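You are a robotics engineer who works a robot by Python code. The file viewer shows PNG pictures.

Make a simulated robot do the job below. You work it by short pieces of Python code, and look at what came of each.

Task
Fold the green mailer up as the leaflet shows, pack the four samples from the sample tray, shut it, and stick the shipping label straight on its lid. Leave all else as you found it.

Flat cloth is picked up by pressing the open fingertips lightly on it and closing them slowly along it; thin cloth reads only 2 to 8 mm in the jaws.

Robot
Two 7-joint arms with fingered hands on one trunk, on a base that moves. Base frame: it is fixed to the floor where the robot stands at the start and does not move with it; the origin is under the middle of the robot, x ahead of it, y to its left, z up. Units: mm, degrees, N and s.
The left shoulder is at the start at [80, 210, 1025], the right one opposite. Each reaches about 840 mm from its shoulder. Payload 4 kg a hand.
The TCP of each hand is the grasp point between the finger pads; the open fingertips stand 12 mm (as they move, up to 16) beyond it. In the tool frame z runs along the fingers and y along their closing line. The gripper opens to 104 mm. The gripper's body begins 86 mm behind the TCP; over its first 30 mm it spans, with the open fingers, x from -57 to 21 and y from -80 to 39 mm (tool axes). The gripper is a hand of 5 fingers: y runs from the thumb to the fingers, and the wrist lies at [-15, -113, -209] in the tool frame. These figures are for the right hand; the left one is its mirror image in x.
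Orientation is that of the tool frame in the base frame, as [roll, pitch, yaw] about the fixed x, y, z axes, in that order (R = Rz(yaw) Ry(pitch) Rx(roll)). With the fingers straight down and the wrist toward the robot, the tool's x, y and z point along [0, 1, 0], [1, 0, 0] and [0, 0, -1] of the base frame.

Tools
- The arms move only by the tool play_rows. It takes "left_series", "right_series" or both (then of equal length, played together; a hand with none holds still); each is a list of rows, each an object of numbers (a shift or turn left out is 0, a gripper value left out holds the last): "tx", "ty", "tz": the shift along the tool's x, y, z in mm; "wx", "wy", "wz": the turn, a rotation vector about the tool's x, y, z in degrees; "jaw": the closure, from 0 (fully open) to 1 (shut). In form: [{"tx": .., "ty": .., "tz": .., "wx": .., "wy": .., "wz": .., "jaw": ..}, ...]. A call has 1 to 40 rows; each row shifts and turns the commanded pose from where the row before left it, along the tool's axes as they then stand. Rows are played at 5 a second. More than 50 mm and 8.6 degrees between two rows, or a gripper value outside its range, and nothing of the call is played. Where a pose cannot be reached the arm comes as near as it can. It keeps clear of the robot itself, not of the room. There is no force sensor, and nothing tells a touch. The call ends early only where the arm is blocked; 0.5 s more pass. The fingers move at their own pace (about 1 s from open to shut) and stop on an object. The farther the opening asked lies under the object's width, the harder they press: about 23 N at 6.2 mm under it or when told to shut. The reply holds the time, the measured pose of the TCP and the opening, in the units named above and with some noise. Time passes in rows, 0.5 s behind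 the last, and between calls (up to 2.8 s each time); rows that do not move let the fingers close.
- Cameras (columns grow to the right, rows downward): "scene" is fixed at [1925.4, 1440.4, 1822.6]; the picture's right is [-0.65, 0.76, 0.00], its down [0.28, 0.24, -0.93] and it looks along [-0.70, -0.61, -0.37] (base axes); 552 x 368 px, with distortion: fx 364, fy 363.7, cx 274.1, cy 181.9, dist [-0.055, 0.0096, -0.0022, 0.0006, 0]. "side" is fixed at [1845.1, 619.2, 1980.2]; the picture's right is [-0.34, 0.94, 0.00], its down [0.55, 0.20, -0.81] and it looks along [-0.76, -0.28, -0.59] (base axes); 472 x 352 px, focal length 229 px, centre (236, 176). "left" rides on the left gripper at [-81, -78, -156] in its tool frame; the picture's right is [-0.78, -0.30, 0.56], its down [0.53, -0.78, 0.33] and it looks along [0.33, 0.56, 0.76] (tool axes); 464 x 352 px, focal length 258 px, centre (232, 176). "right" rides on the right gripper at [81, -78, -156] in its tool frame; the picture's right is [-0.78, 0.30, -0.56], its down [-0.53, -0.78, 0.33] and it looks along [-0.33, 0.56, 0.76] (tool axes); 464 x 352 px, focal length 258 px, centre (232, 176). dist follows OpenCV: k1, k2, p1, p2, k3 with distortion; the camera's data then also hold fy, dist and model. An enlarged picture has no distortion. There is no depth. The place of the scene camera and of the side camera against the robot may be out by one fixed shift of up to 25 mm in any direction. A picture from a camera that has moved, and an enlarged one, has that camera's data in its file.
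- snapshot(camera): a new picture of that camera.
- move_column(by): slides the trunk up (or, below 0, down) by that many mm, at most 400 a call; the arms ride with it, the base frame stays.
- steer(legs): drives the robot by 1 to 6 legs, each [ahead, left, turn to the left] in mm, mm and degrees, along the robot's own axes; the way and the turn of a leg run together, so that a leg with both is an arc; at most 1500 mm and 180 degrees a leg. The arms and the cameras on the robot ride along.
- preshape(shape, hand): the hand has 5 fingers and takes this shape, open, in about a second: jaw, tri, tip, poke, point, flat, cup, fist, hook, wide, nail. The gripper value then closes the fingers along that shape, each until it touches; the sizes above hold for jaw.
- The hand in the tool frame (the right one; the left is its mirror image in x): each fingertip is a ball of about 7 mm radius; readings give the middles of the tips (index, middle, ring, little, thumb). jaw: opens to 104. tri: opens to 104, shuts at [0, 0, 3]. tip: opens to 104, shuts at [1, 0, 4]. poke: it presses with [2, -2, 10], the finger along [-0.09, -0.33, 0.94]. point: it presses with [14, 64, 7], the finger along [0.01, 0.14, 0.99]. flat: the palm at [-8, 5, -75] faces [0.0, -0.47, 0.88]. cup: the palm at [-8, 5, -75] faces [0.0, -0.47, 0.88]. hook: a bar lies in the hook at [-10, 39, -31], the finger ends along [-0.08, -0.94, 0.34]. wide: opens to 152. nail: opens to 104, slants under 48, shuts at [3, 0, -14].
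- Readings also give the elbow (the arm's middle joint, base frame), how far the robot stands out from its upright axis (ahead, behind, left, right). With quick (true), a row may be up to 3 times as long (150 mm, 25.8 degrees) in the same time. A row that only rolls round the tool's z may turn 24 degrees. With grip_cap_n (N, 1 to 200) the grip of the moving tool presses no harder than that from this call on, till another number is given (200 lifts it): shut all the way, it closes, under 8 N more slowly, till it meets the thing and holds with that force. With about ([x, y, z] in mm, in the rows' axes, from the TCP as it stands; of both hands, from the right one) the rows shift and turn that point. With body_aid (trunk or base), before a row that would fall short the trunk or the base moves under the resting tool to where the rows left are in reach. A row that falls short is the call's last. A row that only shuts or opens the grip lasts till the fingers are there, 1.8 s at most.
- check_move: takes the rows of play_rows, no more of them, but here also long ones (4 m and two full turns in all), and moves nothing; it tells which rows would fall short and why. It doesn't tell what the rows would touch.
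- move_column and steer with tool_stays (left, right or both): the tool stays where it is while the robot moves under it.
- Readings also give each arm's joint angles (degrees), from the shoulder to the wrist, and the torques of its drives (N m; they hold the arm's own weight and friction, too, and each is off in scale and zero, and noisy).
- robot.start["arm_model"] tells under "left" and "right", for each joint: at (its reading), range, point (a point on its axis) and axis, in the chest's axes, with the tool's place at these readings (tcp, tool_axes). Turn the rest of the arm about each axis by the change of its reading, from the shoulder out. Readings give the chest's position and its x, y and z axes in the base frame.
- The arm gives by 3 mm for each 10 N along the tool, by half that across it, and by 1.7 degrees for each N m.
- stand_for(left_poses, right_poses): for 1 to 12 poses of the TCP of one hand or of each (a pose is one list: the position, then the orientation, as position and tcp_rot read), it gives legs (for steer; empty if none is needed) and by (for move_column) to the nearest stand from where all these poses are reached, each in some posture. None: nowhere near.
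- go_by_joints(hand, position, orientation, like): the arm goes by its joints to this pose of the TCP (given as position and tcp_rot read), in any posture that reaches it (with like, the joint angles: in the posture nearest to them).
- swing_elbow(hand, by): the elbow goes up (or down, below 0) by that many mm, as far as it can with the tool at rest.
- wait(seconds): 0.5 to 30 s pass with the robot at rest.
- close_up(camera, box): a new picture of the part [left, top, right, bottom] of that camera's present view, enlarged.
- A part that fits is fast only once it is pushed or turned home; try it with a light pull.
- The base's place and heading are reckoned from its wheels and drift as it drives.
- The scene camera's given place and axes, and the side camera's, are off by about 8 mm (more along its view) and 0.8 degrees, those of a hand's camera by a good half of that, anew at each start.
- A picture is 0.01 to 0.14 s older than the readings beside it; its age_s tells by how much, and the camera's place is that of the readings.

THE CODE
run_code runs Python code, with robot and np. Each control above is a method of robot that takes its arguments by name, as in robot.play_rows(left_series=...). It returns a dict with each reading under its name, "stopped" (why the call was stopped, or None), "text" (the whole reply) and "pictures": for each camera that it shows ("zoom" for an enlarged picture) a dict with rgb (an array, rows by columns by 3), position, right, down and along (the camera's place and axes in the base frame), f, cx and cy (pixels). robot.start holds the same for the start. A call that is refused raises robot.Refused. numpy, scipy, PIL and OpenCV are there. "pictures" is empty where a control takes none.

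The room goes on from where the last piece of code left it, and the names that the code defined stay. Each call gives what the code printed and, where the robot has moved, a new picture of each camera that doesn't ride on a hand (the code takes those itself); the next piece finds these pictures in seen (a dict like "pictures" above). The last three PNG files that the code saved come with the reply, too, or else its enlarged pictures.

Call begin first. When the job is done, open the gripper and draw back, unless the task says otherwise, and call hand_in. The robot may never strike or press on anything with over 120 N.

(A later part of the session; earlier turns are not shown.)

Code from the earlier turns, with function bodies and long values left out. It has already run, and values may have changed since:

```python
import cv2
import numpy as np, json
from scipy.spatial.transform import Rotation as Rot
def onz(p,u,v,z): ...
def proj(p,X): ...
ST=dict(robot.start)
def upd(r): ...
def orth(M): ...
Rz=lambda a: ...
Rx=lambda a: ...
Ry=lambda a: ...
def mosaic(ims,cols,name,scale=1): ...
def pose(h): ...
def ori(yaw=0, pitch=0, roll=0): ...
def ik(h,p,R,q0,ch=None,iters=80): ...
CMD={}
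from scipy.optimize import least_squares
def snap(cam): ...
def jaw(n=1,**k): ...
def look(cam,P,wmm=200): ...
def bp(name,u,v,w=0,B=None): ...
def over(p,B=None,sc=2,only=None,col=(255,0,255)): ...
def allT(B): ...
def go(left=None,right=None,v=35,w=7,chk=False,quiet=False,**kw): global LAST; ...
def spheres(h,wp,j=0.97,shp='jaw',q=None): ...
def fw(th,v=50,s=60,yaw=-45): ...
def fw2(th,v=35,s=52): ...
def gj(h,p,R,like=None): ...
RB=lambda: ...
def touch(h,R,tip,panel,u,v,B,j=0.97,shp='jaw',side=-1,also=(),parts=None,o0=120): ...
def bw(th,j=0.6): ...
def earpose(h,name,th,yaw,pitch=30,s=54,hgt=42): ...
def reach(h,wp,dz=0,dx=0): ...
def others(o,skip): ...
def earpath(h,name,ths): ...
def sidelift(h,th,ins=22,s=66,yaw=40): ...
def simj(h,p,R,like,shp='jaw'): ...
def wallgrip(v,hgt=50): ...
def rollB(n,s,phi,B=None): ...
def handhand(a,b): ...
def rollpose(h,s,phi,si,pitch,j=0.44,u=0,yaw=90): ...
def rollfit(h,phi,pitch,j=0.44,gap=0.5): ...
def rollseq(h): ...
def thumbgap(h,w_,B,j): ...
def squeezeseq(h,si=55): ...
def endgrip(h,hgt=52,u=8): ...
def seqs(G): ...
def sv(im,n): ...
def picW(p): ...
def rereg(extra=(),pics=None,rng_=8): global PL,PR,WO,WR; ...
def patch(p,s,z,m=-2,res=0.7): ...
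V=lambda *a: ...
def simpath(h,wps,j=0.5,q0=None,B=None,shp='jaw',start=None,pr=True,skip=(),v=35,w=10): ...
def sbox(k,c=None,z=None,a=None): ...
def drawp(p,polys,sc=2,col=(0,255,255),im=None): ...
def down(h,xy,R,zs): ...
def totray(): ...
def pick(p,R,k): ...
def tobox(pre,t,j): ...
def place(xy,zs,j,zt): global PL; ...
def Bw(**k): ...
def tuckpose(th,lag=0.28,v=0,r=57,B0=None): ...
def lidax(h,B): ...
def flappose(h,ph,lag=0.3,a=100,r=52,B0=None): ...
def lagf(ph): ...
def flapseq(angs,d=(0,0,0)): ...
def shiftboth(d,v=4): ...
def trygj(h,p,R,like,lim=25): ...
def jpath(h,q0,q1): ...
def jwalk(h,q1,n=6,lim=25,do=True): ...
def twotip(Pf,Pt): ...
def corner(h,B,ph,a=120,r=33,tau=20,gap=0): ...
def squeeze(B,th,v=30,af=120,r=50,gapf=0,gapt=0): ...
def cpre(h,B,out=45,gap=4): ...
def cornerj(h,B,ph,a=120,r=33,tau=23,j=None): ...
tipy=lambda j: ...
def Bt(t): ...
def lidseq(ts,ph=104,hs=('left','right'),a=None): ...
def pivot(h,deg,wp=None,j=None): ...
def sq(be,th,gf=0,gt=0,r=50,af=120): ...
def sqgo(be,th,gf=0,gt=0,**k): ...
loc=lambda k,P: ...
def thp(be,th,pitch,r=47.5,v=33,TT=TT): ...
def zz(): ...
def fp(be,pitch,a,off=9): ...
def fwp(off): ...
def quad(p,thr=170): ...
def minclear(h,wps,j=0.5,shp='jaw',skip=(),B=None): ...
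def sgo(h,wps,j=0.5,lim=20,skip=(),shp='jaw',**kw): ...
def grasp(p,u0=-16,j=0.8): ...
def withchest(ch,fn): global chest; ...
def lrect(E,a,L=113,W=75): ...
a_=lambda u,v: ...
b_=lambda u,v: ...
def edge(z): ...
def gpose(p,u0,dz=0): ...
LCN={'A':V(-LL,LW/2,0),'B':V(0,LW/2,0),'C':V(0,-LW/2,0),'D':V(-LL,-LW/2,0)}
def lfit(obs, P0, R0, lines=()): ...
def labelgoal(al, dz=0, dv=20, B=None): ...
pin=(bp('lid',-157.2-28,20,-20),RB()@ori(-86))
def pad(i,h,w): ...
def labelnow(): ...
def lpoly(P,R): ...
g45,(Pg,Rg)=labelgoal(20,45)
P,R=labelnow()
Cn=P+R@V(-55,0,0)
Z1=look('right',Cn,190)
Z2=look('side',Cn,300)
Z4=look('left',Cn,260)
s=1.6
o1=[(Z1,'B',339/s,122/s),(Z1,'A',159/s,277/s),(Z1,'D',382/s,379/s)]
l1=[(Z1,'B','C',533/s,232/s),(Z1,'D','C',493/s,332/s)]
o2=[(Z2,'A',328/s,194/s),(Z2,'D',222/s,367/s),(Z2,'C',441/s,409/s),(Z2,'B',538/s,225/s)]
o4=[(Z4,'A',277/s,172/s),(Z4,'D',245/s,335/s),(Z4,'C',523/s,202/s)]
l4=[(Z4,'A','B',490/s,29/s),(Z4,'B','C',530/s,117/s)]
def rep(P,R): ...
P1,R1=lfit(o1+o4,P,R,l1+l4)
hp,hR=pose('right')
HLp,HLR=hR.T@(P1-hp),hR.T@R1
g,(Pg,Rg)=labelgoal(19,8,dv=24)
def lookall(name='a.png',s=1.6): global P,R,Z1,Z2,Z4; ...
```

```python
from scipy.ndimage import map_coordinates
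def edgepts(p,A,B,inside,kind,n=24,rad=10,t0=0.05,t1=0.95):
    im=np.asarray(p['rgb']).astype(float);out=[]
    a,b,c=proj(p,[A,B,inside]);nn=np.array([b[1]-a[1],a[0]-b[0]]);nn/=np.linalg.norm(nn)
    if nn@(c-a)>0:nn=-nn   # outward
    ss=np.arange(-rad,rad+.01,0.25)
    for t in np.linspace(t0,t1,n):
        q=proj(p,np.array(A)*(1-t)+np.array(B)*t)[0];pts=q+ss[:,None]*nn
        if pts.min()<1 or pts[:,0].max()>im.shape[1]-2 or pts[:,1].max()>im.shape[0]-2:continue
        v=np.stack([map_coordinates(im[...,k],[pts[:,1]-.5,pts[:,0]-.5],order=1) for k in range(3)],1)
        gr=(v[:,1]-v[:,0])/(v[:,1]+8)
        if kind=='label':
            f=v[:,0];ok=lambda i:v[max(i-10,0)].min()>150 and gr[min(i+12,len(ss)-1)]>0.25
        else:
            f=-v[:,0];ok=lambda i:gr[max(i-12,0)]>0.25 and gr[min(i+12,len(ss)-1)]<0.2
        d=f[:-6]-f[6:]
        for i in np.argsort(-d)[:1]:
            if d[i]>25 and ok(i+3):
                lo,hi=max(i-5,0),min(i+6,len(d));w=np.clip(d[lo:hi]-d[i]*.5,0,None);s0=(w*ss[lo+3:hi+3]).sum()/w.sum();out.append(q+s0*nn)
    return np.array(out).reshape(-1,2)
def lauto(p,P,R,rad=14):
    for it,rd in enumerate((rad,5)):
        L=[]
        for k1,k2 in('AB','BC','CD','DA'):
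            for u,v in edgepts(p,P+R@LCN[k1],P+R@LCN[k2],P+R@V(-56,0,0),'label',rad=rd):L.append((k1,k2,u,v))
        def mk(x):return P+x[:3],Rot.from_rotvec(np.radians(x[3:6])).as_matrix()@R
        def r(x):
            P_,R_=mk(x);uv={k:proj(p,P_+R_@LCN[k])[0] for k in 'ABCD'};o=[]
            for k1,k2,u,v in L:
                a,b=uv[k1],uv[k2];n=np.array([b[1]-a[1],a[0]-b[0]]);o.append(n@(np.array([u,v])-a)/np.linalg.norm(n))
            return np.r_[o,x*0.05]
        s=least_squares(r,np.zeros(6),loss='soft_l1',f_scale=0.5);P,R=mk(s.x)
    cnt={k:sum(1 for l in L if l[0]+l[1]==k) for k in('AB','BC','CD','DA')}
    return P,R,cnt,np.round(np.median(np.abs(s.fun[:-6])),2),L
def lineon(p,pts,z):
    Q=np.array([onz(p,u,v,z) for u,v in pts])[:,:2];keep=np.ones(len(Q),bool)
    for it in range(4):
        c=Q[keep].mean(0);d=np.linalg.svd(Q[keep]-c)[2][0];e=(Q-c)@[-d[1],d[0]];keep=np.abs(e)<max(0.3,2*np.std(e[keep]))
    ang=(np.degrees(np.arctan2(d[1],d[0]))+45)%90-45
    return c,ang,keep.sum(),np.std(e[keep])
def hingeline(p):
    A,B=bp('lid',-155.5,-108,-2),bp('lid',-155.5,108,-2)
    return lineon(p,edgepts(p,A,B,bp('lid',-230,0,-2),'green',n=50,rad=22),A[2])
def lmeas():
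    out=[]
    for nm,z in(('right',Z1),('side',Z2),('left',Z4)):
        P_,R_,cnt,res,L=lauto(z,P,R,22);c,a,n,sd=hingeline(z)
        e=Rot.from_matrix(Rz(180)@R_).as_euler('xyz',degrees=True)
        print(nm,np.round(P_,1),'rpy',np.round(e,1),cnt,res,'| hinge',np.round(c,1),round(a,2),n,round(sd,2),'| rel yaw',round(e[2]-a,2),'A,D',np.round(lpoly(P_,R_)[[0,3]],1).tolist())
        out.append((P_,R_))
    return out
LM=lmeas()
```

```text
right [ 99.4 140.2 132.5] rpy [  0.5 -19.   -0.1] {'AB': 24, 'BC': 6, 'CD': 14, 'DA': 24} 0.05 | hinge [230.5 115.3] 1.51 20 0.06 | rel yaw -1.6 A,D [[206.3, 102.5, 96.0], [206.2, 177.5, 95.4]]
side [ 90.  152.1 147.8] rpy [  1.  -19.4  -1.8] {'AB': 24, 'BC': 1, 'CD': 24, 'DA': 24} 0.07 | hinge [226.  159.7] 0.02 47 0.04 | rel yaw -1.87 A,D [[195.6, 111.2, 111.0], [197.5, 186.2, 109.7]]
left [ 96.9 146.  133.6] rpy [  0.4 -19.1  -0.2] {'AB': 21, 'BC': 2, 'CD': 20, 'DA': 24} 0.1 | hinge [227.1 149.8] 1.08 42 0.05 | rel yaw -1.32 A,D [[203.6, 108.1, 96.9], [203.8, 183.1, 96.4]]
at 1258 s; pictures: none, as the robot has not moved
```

```python
def rmove(d=(0,0,0),yaw=0,roll=0,pitch=0,about=None,**kw):
    p,R_=CMD['right'];P,R=labelnow();c=P+R@V(-56,0,0) if about is None else about
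    Q=Rz(yaw)@Rx(roll)@Ry(pitch);wp=(c+Q@(p-c)+V(*d),Q@R_)
    print('clear',minclear('right',[wp],1.0));go(right=wp,v=kw.get('v',5),w=1.5)
hp,hR=pose('right');P1=(LM[0][0]+LM[2][0])/2;R1=orth((LM[0][1]+LM[2][1])/2);HLp,HLR=hR.T@(P1-hp),hR.T@R1;print(HLp)
rmove((4,0,-6),yaw=1.6)
upd(robot.wait(seconds=0.5));lookall();LM=lmeas()
```

```text
[ -7.    1.1 -11.5]
clear (11.8, 'front', 'middle', array([113., 135., 123.]))
right at [111.8 135.7 123.2] dev [-0.8  0.7  0.4] ang 0.3 w 0.0 J [20, 79, -111, 105, 45, -74, -81]
right [103.2 137.2 127.7] rpy [  0.5 -19.2   1.6] {'AB': 24, 'BC': 5, 'CD': 13, 'DA': 24} 0.04 | hinge [230.1 133.9] 1.27 26 0.06 | rel yaw 0.3 A,D [[211.0, 102.6, 90.8], [208.8, 177.6, 90.3]]
side [ 92.8 150.8 142.7] rpy [  1.1 -19.6  -0.1] {'AB': 24, 'BC': 1, 'CD': 24, 'DA': 24} 0.09 | hinge [226.  163.7] 0.02 49 0.04 | rel yaw -0.12 A,D [[199.4, 113.1, 105.4], [199.0, 188.1, 104.1]]
left [100.3 144.8 129.3] rpy [  0.5 -19.3   1.5] {'AB': 21, 'BC': 2, 'CD': 22, 'DA': 24} 0.1 | hinge [227.3 149.7] 1.06 42 0.06 | rel yaw 0.44 A,D [[208.0, 110.1, 92.3], [205.9, 185.0, 91.7]]
at 1259 s; pictures: scene, side, a.png
```

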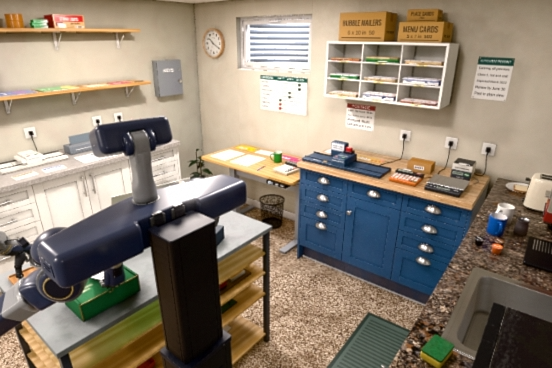

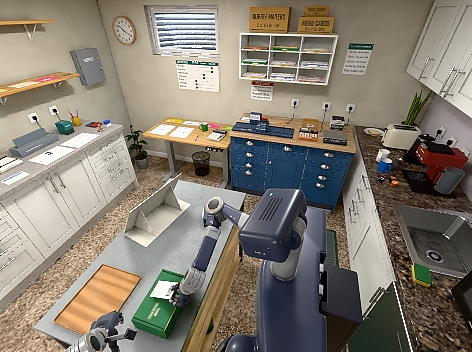

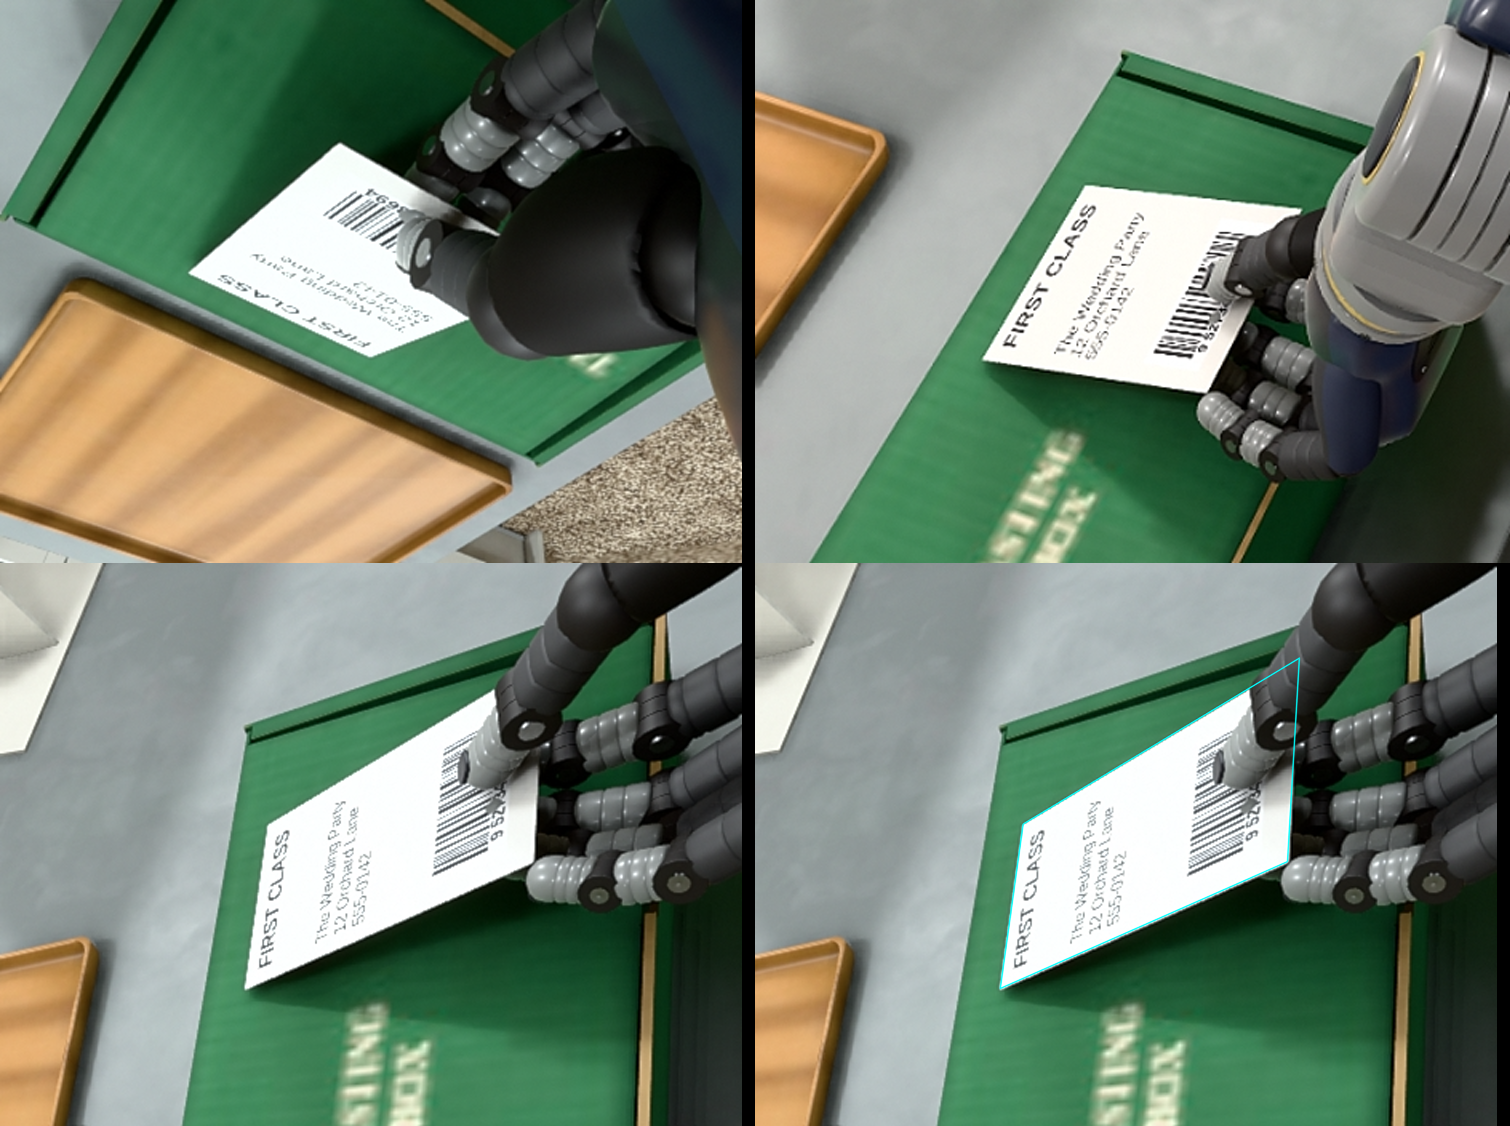

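```python
print(pin[0],np.round(pin[1],3),np.round(RB(),3))
def handgap(wl,jl,wr,jr,ql=None):
    ql=ik('left',wl[0],wl[1],np.array(ST['left_joint angles'],float))[0] if ql is None else ql
    qr=ik('right',wr[0],wr[1],np.array(ST['right_joint angles'],float))[0]
    n1,P1_,r1=spheres('left',wl,jl,'jaw',ql);n2,P2_,r2=spheres('right',wr,jr,'jaw',qr)
    D=np.linalg.norm(P1_[:,None]-P2_[None],axis=2)-r1[:,None]-r2[None];i,j=np.unravel_index(D.argmin(),D.shape);return round(D[i,j],1),str(n1[i]),str(n2[j])
print(handgap(pin,0.65,CMD['right'],1.0))
simpath('left',[(pin[0]+V(0,60,90),pin[1]),(pin[0]+V(0,0,30),pin[1]),pin],j=0.65)
```

```text
[197.6 145.1 102.4] [[ 1.   0.1  0. ]
 [ 0.1 -1.   0. ]
 [ 0.   0.  -1. ]] [[ 1. -0.  0.]
 [ 0.  1.  0.]
 [ 0.  0.  1.]]
(np.float64(57.8), 'index', 'thumb')
   [198. 205. 192.] [18, 70, -66, 60, 90, -76, -52] err 0.0 marg 39 {}
   [198. 145. 132.] [7, 64, -62, 52, 82, -70, -53] err 0.0 marg 41 {}
   [198. 145. 102.] [6, 61, -61, 49, 80, -68, -57] err 0.0 marg 47 {'back': (7.1, 'ring'), 'lid': (2.5, 'middle')}
at 1259 s; pictures: none, as the robot has not moved
```

```python
rmove((0,0,-3))
jaw(left=0.65)
pinR=ori(-85)
sgo('left',[(V(197,220,200),pinR),(V(197,144,135),pinR)],j=0.65,lim=20,v=20,w=5)
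upd(robot.wait(seconds=0.5));lookall();LM=lmeas()
print(ST['left_fingertips'],ST['left_grip_width'])
```

```text
clear (8.8, 'front', 'middle', array([113., 135., 120.]))
right at [114.3 135.1 122.9] dev [1.7 0.2 3.1] ang 0.3 w 0.0 J [20, 79, -112, 104, 45, -74, -81]
left w 34.9 tips [[-6.7, 24.5, 4.1], [10.5, 25.0, 3.0], [27.2, 26.5, 0.8], [41.8, 27.4, -12.3], [0.2, -25.6, 2.8]]
clearance (35.1, 'lid', 'middle', array([197., 144., 135.]))
CHK every row is in reach
left at [197.6 143.4 134.9] dev [ 0.6 -0.6 -0.1] ang 0.1 w 34.9 J [8, 64, -62, 55, 80, -70, -51]
right [104.3 135.2 122.8] rpy [  0.3 -18.8   1.7] {'AB': 24, 'BC': 6, 'CD': 14, 'DA': 24} 0.05 | hinge [230.1 118.8] 1.33 22 0.06 | rel yaw 0.35 A,D [[212.4, 100.9, 86.6], [210.1, 175.8, 86.2]]
side [ 93.3 149.4 138.1] rpy [  0.9 -19.3   0. ] {'AB': 23, 'BC': 1, 'CD': 24, 'DA': 9} 0.07 | hinge [226.1 188. ] 0.01 15 0.09 | rel yaw 0.03 A,D [[200.2, 112.0, 101.2], [199.8, 187.0, 100.2]]
left [101.6 138.5 123.8] rpy [  0.4 -18.8   1.7] {'AB': 24, 'BC': 3, 'CD': 24, 'DA': 18} 0.09 | hinge [227.4 158.9] 1.14 23 0.05 | rel yaw 0.59 A,D [[209.7, 104.2, 87.6], [207.3, 179.2, 87.0]]
[[-6.7, 24.5, 4.1], [10.5, 25.0, 3.0], [27.2, 26.5, 0.8], [41.8, 27.4, -12.3], [0.2, -25.6, 2.8]] 34.9
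at 1265 s; pictures: scene, side, a.png
```

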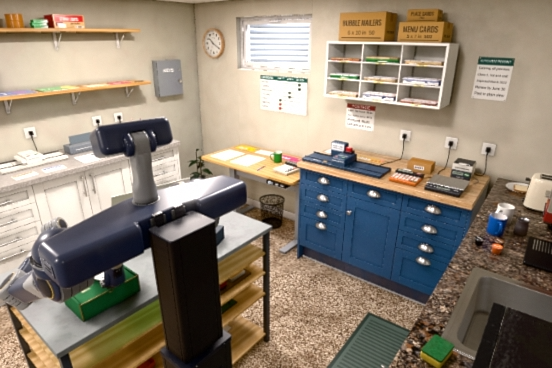

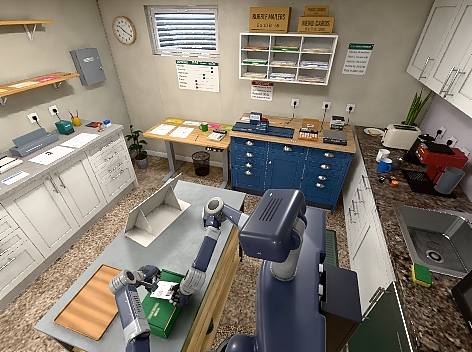

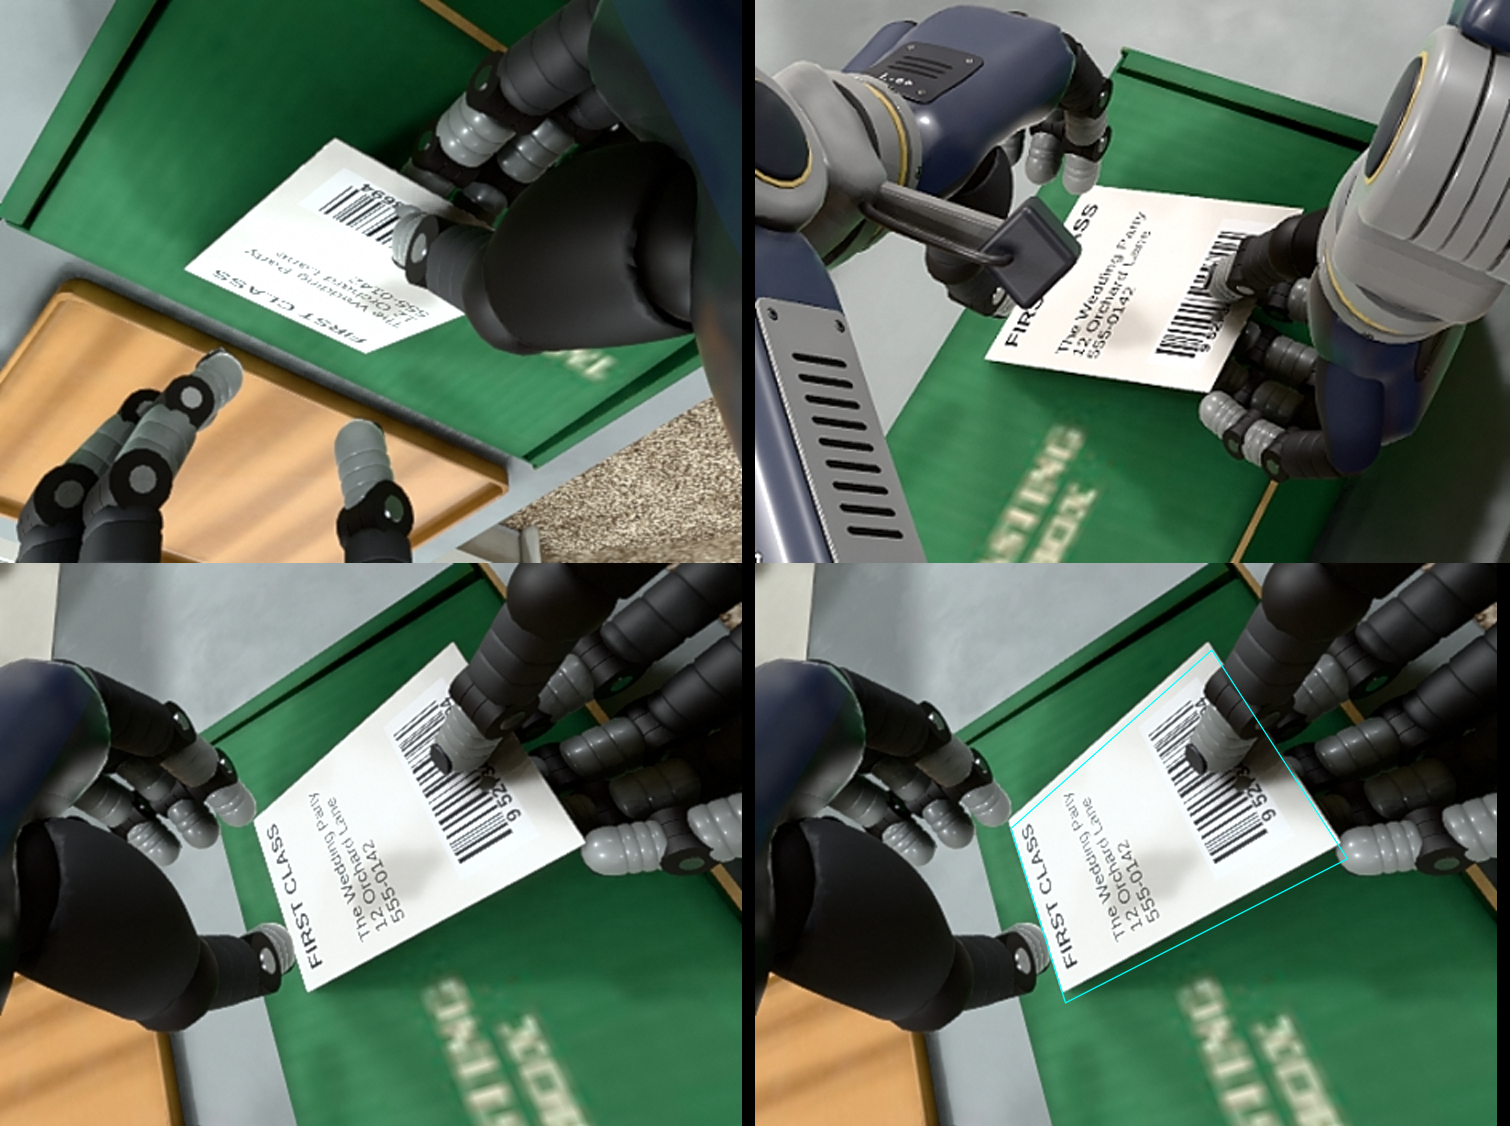

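```python
pinR=ori(-81);pxy=(201,141.5)
go(left=(V(*pxy,112),pinR),v=10,w=3)
down('left',pxy,pinR,[108,106,104])
lookall();LM=lmeas()
print(ST['left_fingertips'],ST['left_grip_width'])
```

```text
left at [200.2 142.7 111.8] dev [-0.8  1.2 -0.2] ang 0.3 w 34.9 J [8, 61, -62, 54, 78, -67, -49]
108 [-1.7  1.4  0.8] [-0.99, 15.28, 4.44, 5.12, 0.6, 0.73, 0.03] 34.9
106 [ 0.8  0.5 -0.7] [-1.13, 15.11, 4.37, 5.07, 0.62, 0.76, 0.04] 34.9
104 [ 1.  -0.2 -0.7] [-1.42, 15.16, 4.26, 5.54, 0.6, 0.74, -0.01] 36.9
right [104.2 135.2 122.9] rpy [  0.4 -18.9   1.7] {'AB': 24, 'BC': 6, 'CD': 12, 'DA': 16} 0.04 | hinge [229.8 124.7] 1.35 21 0.06 | rel yaw 0.33 A,D [[212.3, 100.9, 86.6], [209.9, 175.8, 86.1]]
side [ 97.4 145.5 128.8] rpy [  1.7 -18.8   0.3] {'AB': 22, 'BC': 1, 'CD': 24, 'DA': 2} 0.07 | hinge [224.8 179.4] -6.28 11 1.26 | rel yaw 6.57 A,D [[204.9, 108.6, 93.3], [203.9, 183.6, 91.3]]
left [101.6 137.8 123.5] rpy [  0.5 -18.7   1.8] {'AB': 22, 'BC': 2, 'CD': 23, 'DA': 13} 0.07 | hinge [227.4 170.5] 1.01 20 0.06 | rel yaw 0.75 A,D [[209.9, 103.6, 87.6], [207.3, 178.6, 87.0]]
[[-6.7, 24.5, 4.1], [10.5, 25.0, 3.0], [27.2, 26.5, 0.8], [41.8, 27.4, -12.3], [0.2, -25.6, 2.8]] 36.9
at 1270 s; pictures: scene, side, a.png
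```

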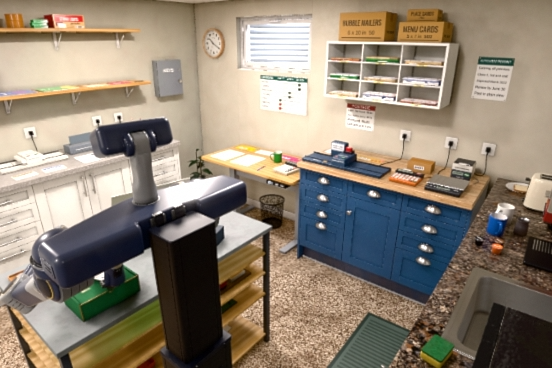

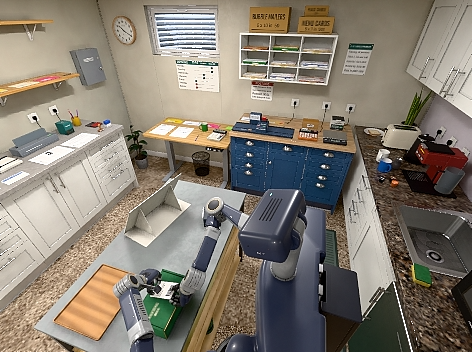

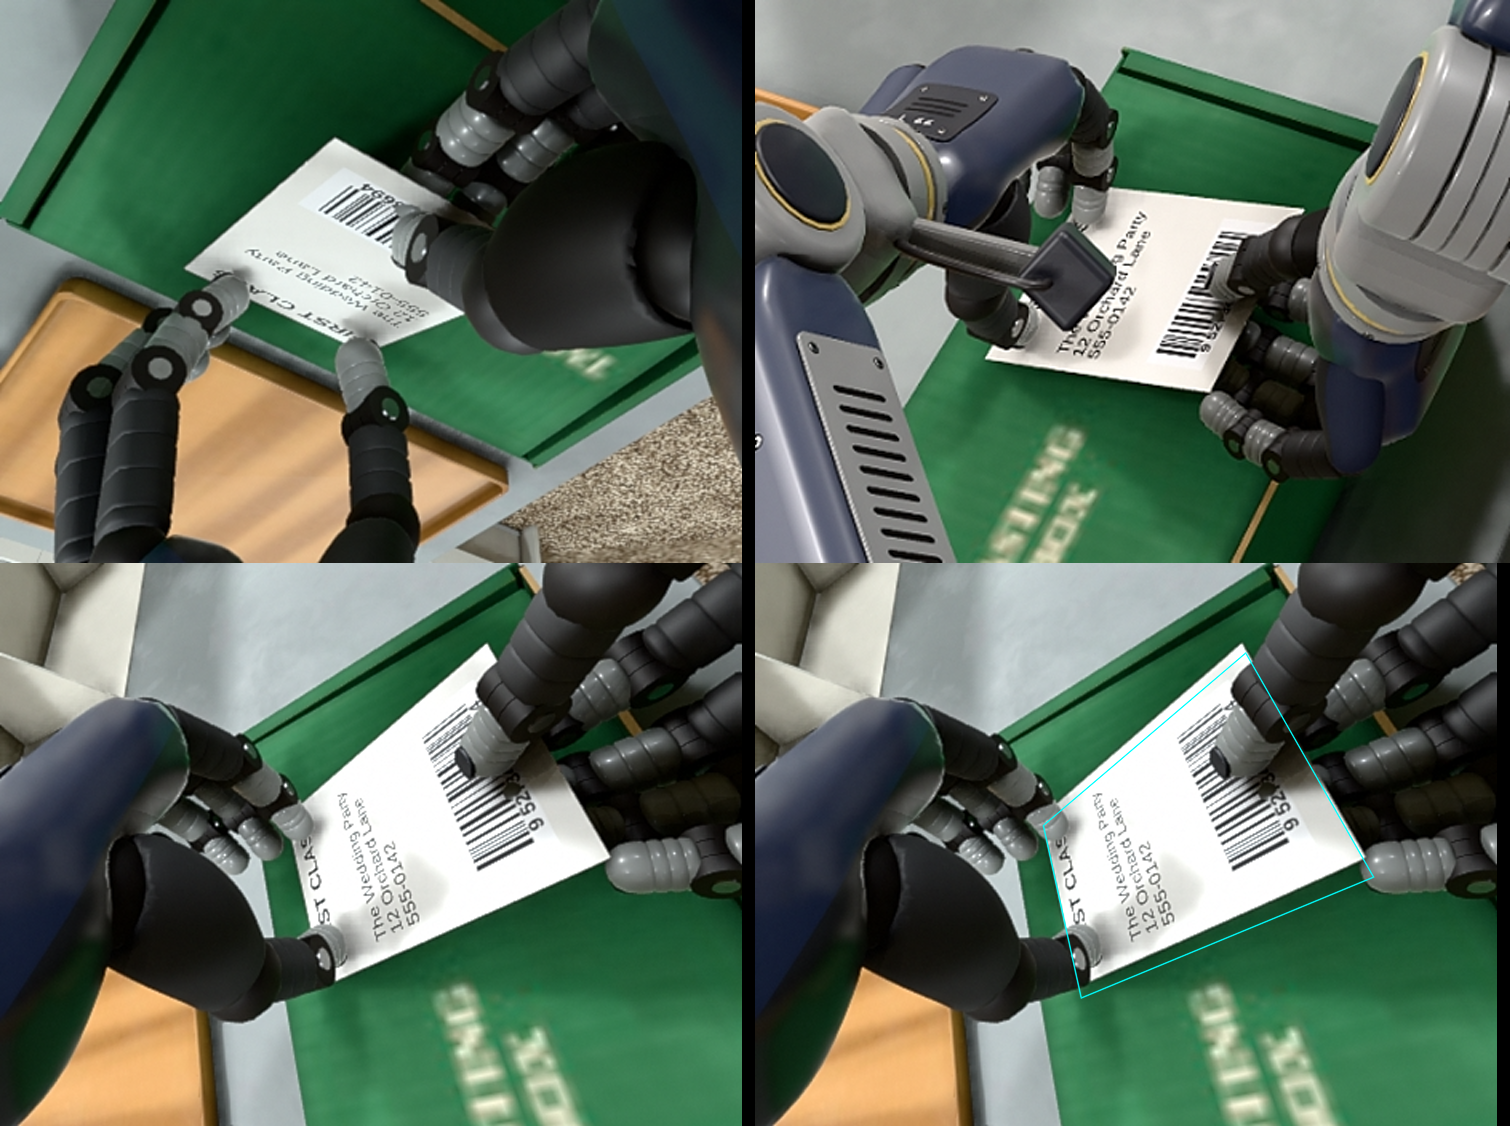

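```python
down('left',pxy,pinR,[102,100])
lookall();LM=lmeas()
print(ST['left_fingertips'],ST['left_grip_width'],ST['right_fingertips'],ST['right_grip_width'])
```

```text
102 [-0.2 -0.5  1.3] [-1.55, 14.14, 3.33, 4.21, 0.28, 0.46, 0.03] 35.9
100 [-0.3 -0.9  2.7] [-1.99, 11.59, 2.29, 4.4, 0.25, 0.38, 0.0] 36.8
right [103.9 135.5 122.4] rpy [  0.1 -18.8   1.5] {'AB': 24, 'BC': 6, 'CD': 11, 'DA': 16} 0.03 | hinge [229.7 124.7] 1.36 21 0.07 | rel yaw 0.12 A,D [[211.9, 100.8, 86.0], [209.9, 175.8, 85.9]]
side [ 97.2 145.6 128.1] rpy [  1.5 -18.8   0.1] {'AB': 22, 'BC': 1, 'CD': 24, 'DA': 2} 0.07 | hinge [227.8 181.6] 10.95 13 2.05 | rel yaw -10.8 A,D [[204.6, 108.4, 92.7], [203.8, 183.3, 90.9]]
left [102.1 138.1 122.7] rpy [  0.3 -18.6   1.7] {'AB': 22, 'BC': 2, 'CD': 23, 'DA': 13} 0.06 | hinge [227.9 172.8] 1.05 18 0.07 | rel yaw 0.6 A,D [[210.3, 103.7, 86.8], [208.0, 178.7, 86.5]]
[[-6.7, 24.5, 4.1], [10.5, 25.0, 3.0], [27.2, 26.5, 0.8], [41.8, 27.4, -12.3], [0.4, -26.0, 3.1]] 36.8 [[5.8, 6.5, 3.5], [-11.4, 8.3, 5.4], [-26.9, 10.1, -0.1], [-41.2, 9.8, -11.8], [-0.2, -3.8, 1.7]] 0.0
at 1274 s; pictures: scene, side, a.png
```

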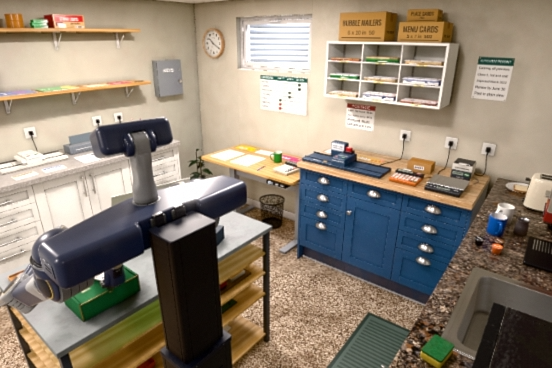

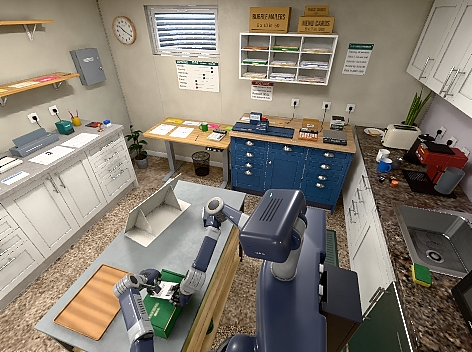

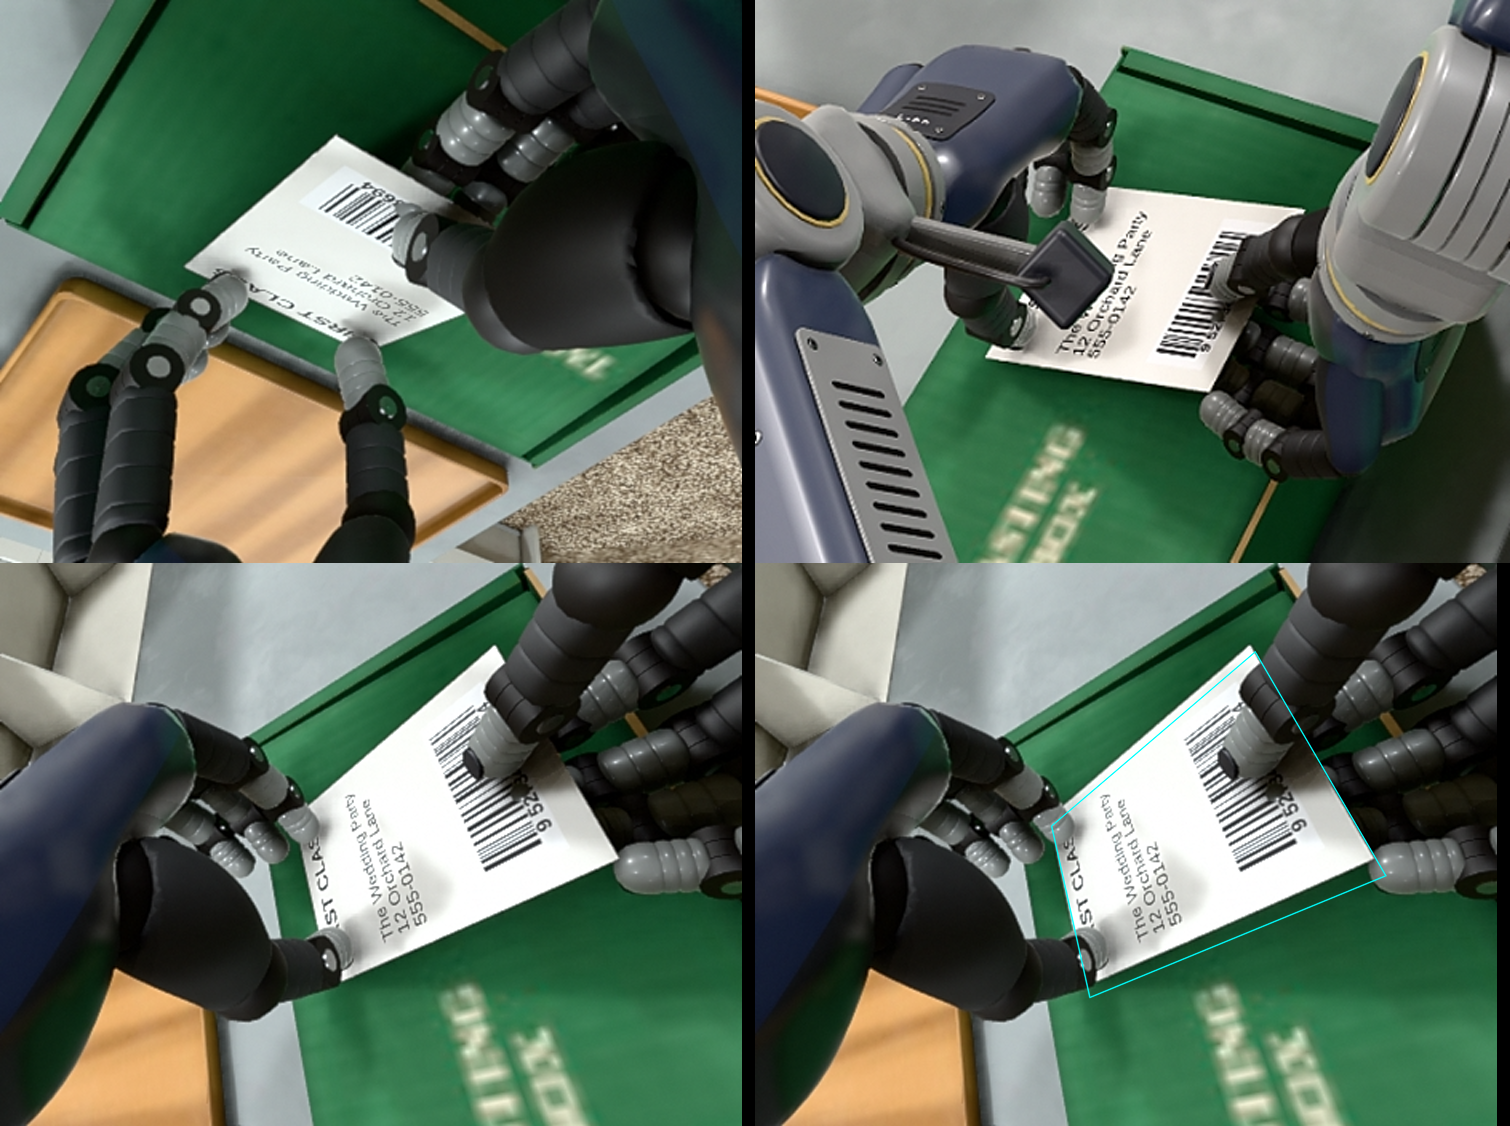

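```python
go(left=(V(*pxy,99),pinR),v=10,quiet=True)
p,R_=CMD['right'];wp=(p+V(0,0,2.5),R_)
print(minclear('right',[wp],0.88),minclear('right',[wp,(wp[0]+V(-40,0,6),R_)],0.88))
```

```text
(9.2, 'front', 'middle', array([113., 135., 122.])) (9.2, 'front', 'middle', array([113., 135., 122.]))
at 1274 s; pictures: scene, side
```

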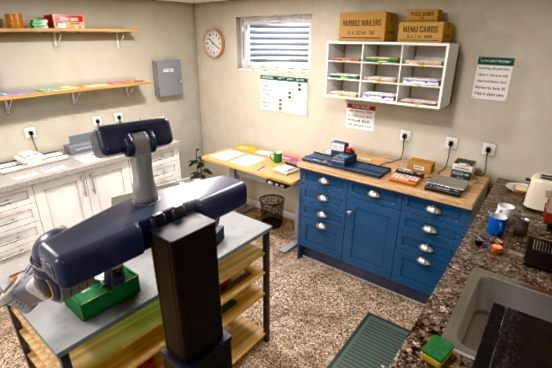

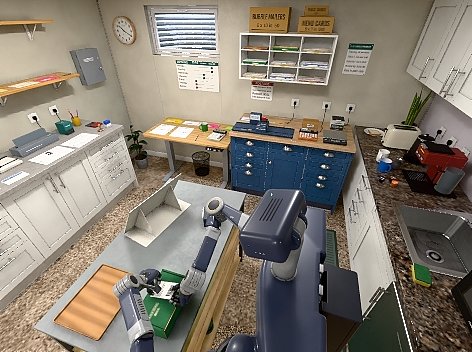

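```python
go(right=(wp[0],R_,0.88),v=5,quiet=True)
jaw(right=0.88)
upd(robot.wait(seconds=0.5))
def lookfix(name='a.png',s=1.6,Cn=V(155,142,95),w=(230,300,260)):
    global Z1,Z2,Z4
    Z1=look('right',Cn,w[0]);Z2=look('side',Cn,w[1]);Z4=look('left',Cn,w[2])
    mosaic([cv2.resize(z['rgb'],None,fx=s,fy=s,interpolation=cv2.INTER_CUBIC) for z in(Z1,Z2,Z4)],2,name)
lookfix();P,R=LM[0];LM=lmeas()
```

```text
right w 12.8 tips [[5.9, 13.8, 3.8], [-11.1, 13.4, 3.7], [-27.9, 15.5, 0.1], [-41.4, 16.2, -11.8], [0.5, -13.8, 2.7]]
right [102.5 136.4 122.2] rpy [  0.1 -17.7   1.6] {'AB': 24, 'BC': 7, 'CD': 5, 'DA': 15} 0.04 | hinge [230.9 157.5] 1.24 33 0.06 | rel yaw 0.33 A,D [[211.1, 101.9, 87.9], [209.0, 176.9, 87.8]]
side [ 95.8 145.1 125.3] rpy [  1.5 -17.    0.5] {'AB': 18, 'BC': 1, 'CD': 24, 'DA': 2} 0.09 | hinge [224.9 179.4] -5.93 11 1.21 | rel yaw 6.43 A,D [[204.5, 108.5, 93.2], [203.2, 183.5, 91.3]]
left [100.3 139.  120.5] rpy [  0.1 -17.5   1.8] {'AB': 18, 'BC': 1, 'CD': 23, 'DA': 11} 0.07 | hinge [227.  169.4] 1.09 18 0.07 | rel yaw 0.72 A,D [[209.2, 104.9, 86.5], [206.8, 179.8, 86.3]]
at 1276 s; pictures: scene, side, a.png
```

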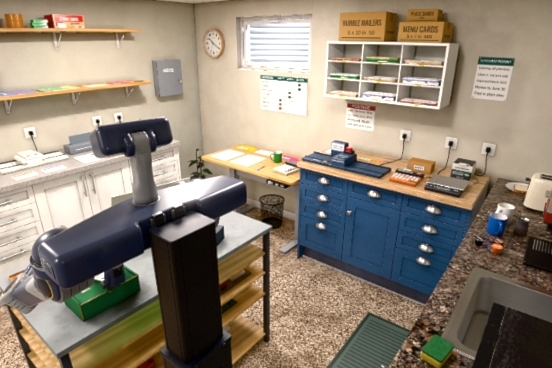

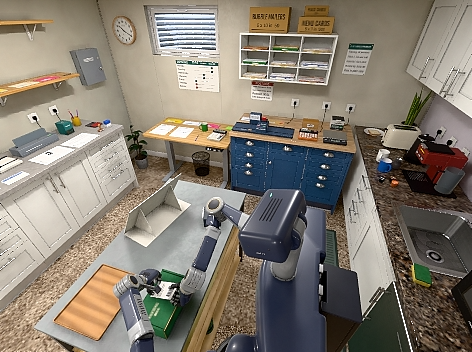

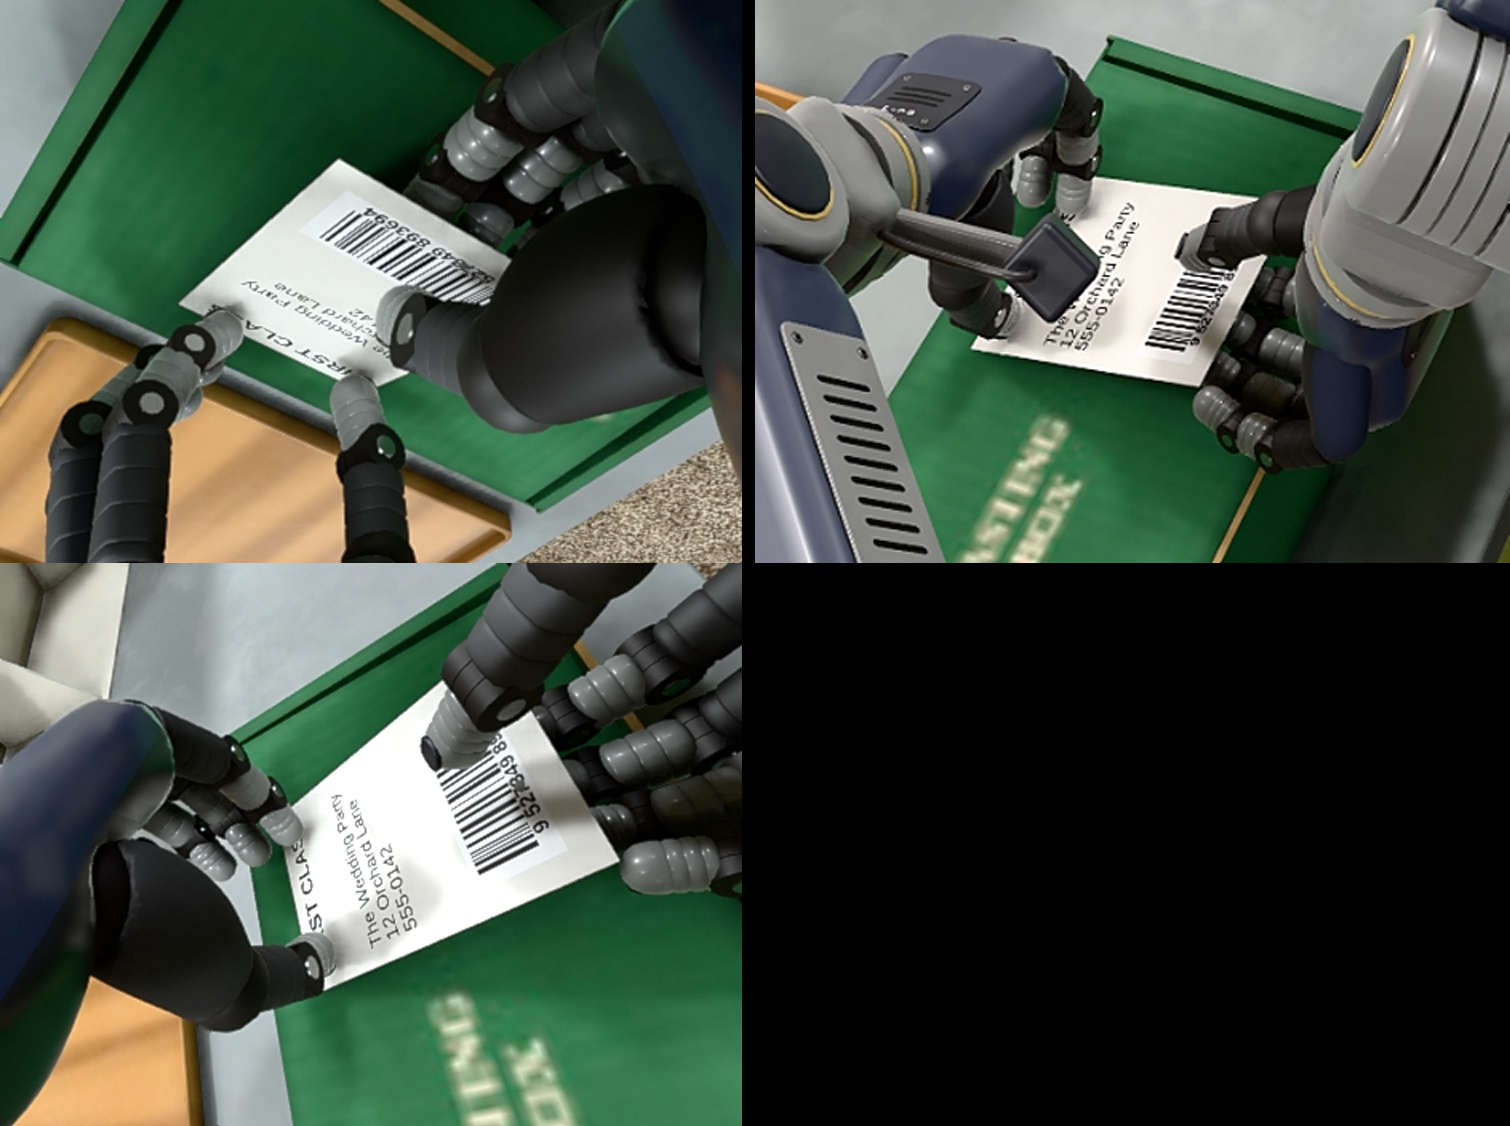

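```python
p,R_=CMD['right']
go(right=(p+V(-10,0,0),R_),v=2.5)
lookfix();P,R=LM[0];LM=lmeas()
```

```text
right at [103.  134.5 122.7] dev [ 0.4 -0.5  0.4] ang 0.1 w 12.2 J [20, 79, -112, 106, 44, -75, -80]
right [100.7 136.4 118.4] rpy [  0.1 -15.9   1.8] {'AB': 24, 'BC': 7, 'CD': 8, 'DA': 15} 0.04 | hinge [226.  114.5] 12.31 4 2.7 | rel yaw -10.47 A,D [[210.6, 102.4, 87.6], [208.1, 177.4, 87.4]]
side [ 97.2 144.  119.2] rpy [  2.  -16.1   0.1] {'AB': 22, 'BC': 0, 'CD': 24, 'DA': 2} 0.08 | hinge [224.8 179.4] -6.3 11 1.3 | rel yaw 6.45 A,D [[206.2, 106.8, 89.1], [205.3, 181.7, 86.6]]
left [ 98.9 138.8 116.5] rpy [  0.3 -15.5   1.9] {'AB': 21, 'BC': 1, 'CD': 23, 'DA': 11} 0.08 | hinge [226.9 169.4] 1.09 18 0.09 | rel yaw 0.81 A,D [[209.1, 104.9, 86.5], [206.5, 179.8, 86.1]]
at 1278 s; pictures: scene, side, a.png
```

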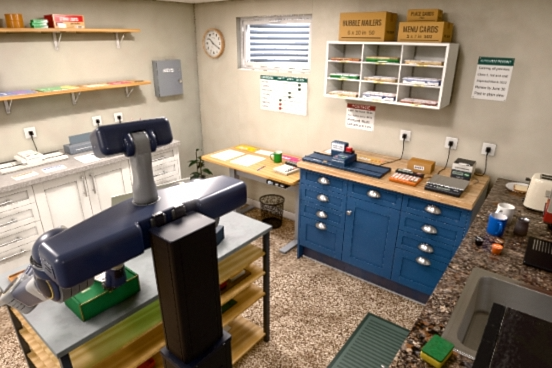

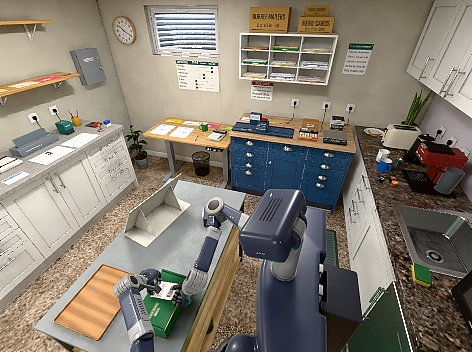

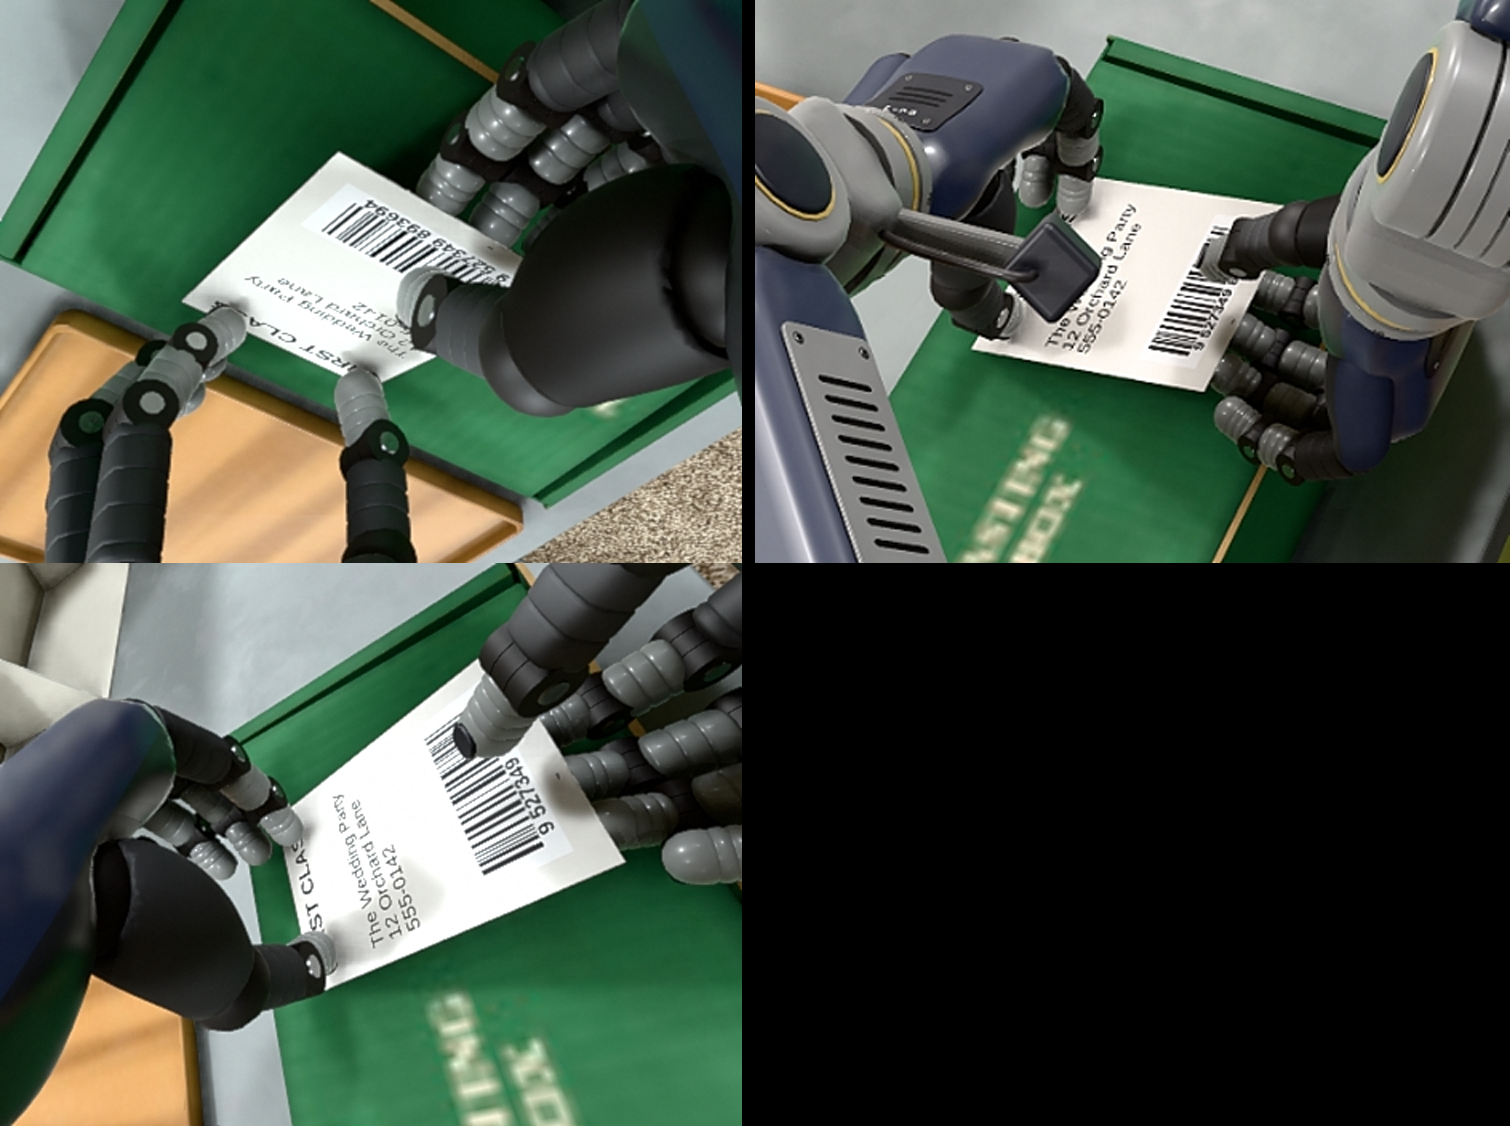

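```python
p,R_=CMD['right']
wp=(p+V(-25,0,0),R_);print(minclear('right',[wp],0.88))
go(right=wp,v=2)
upd(robot.wait(seconds=0.5))
lookfix(Cn=V(150,142,85))
R=Rz(181.7)@Ry(2.5);P=V(208.5,141,86)-R@V(-113,0,0);LM=lmeas()
```

```text
(15.0, 'front', 'middle', array([ 78., 135., 122.]))
right at [ 78.1 135.7 123.1] dev [0.5 0.8 0.8] ang 0.1 w 12.0 J [20, 78, -112, 111, 43, -78, -76]
right [ 94.3 140.   84.5] rpy [-0.1  1.2  0.5] {'AB': 24, 'BC': 12, 'CD': 15, 'DA': 15} 0.06 | hinge [227.7 143. ] 3.56 4 8.29 | rel yaw -3.09 A,D [[207.5, 103.4, 86.8], [206.9, 178.4, 87.0]]
side [ 86.6 150.1  94.6] rpy [ 0.8  0.9 -1.1] {'AB': 20, 'BC': 14, 'CD': 24, 'DA': 2} 0.06 | hinge [226.1 187.4] -0.16 9 0.03 | rel yaw -0.98 A,D [[198.8, 110.3, 97.0], [200.3, 185.3, 96.0]]
left [ 93.1 141.3  81.6] rpy [0.7 1.8 0.5] {'AB': 23, 'BC': 24, 'CD': 23, 'DA': 12} 0.07 | hinge [225.7 167.6] 1.03 16 0.05 | rel yaw -0.56 A,D [[206.3, 104.7, 85.6], [205.7, 179.7, 84.7]]
at 1282 s; pictures: scene, side, a.png
```

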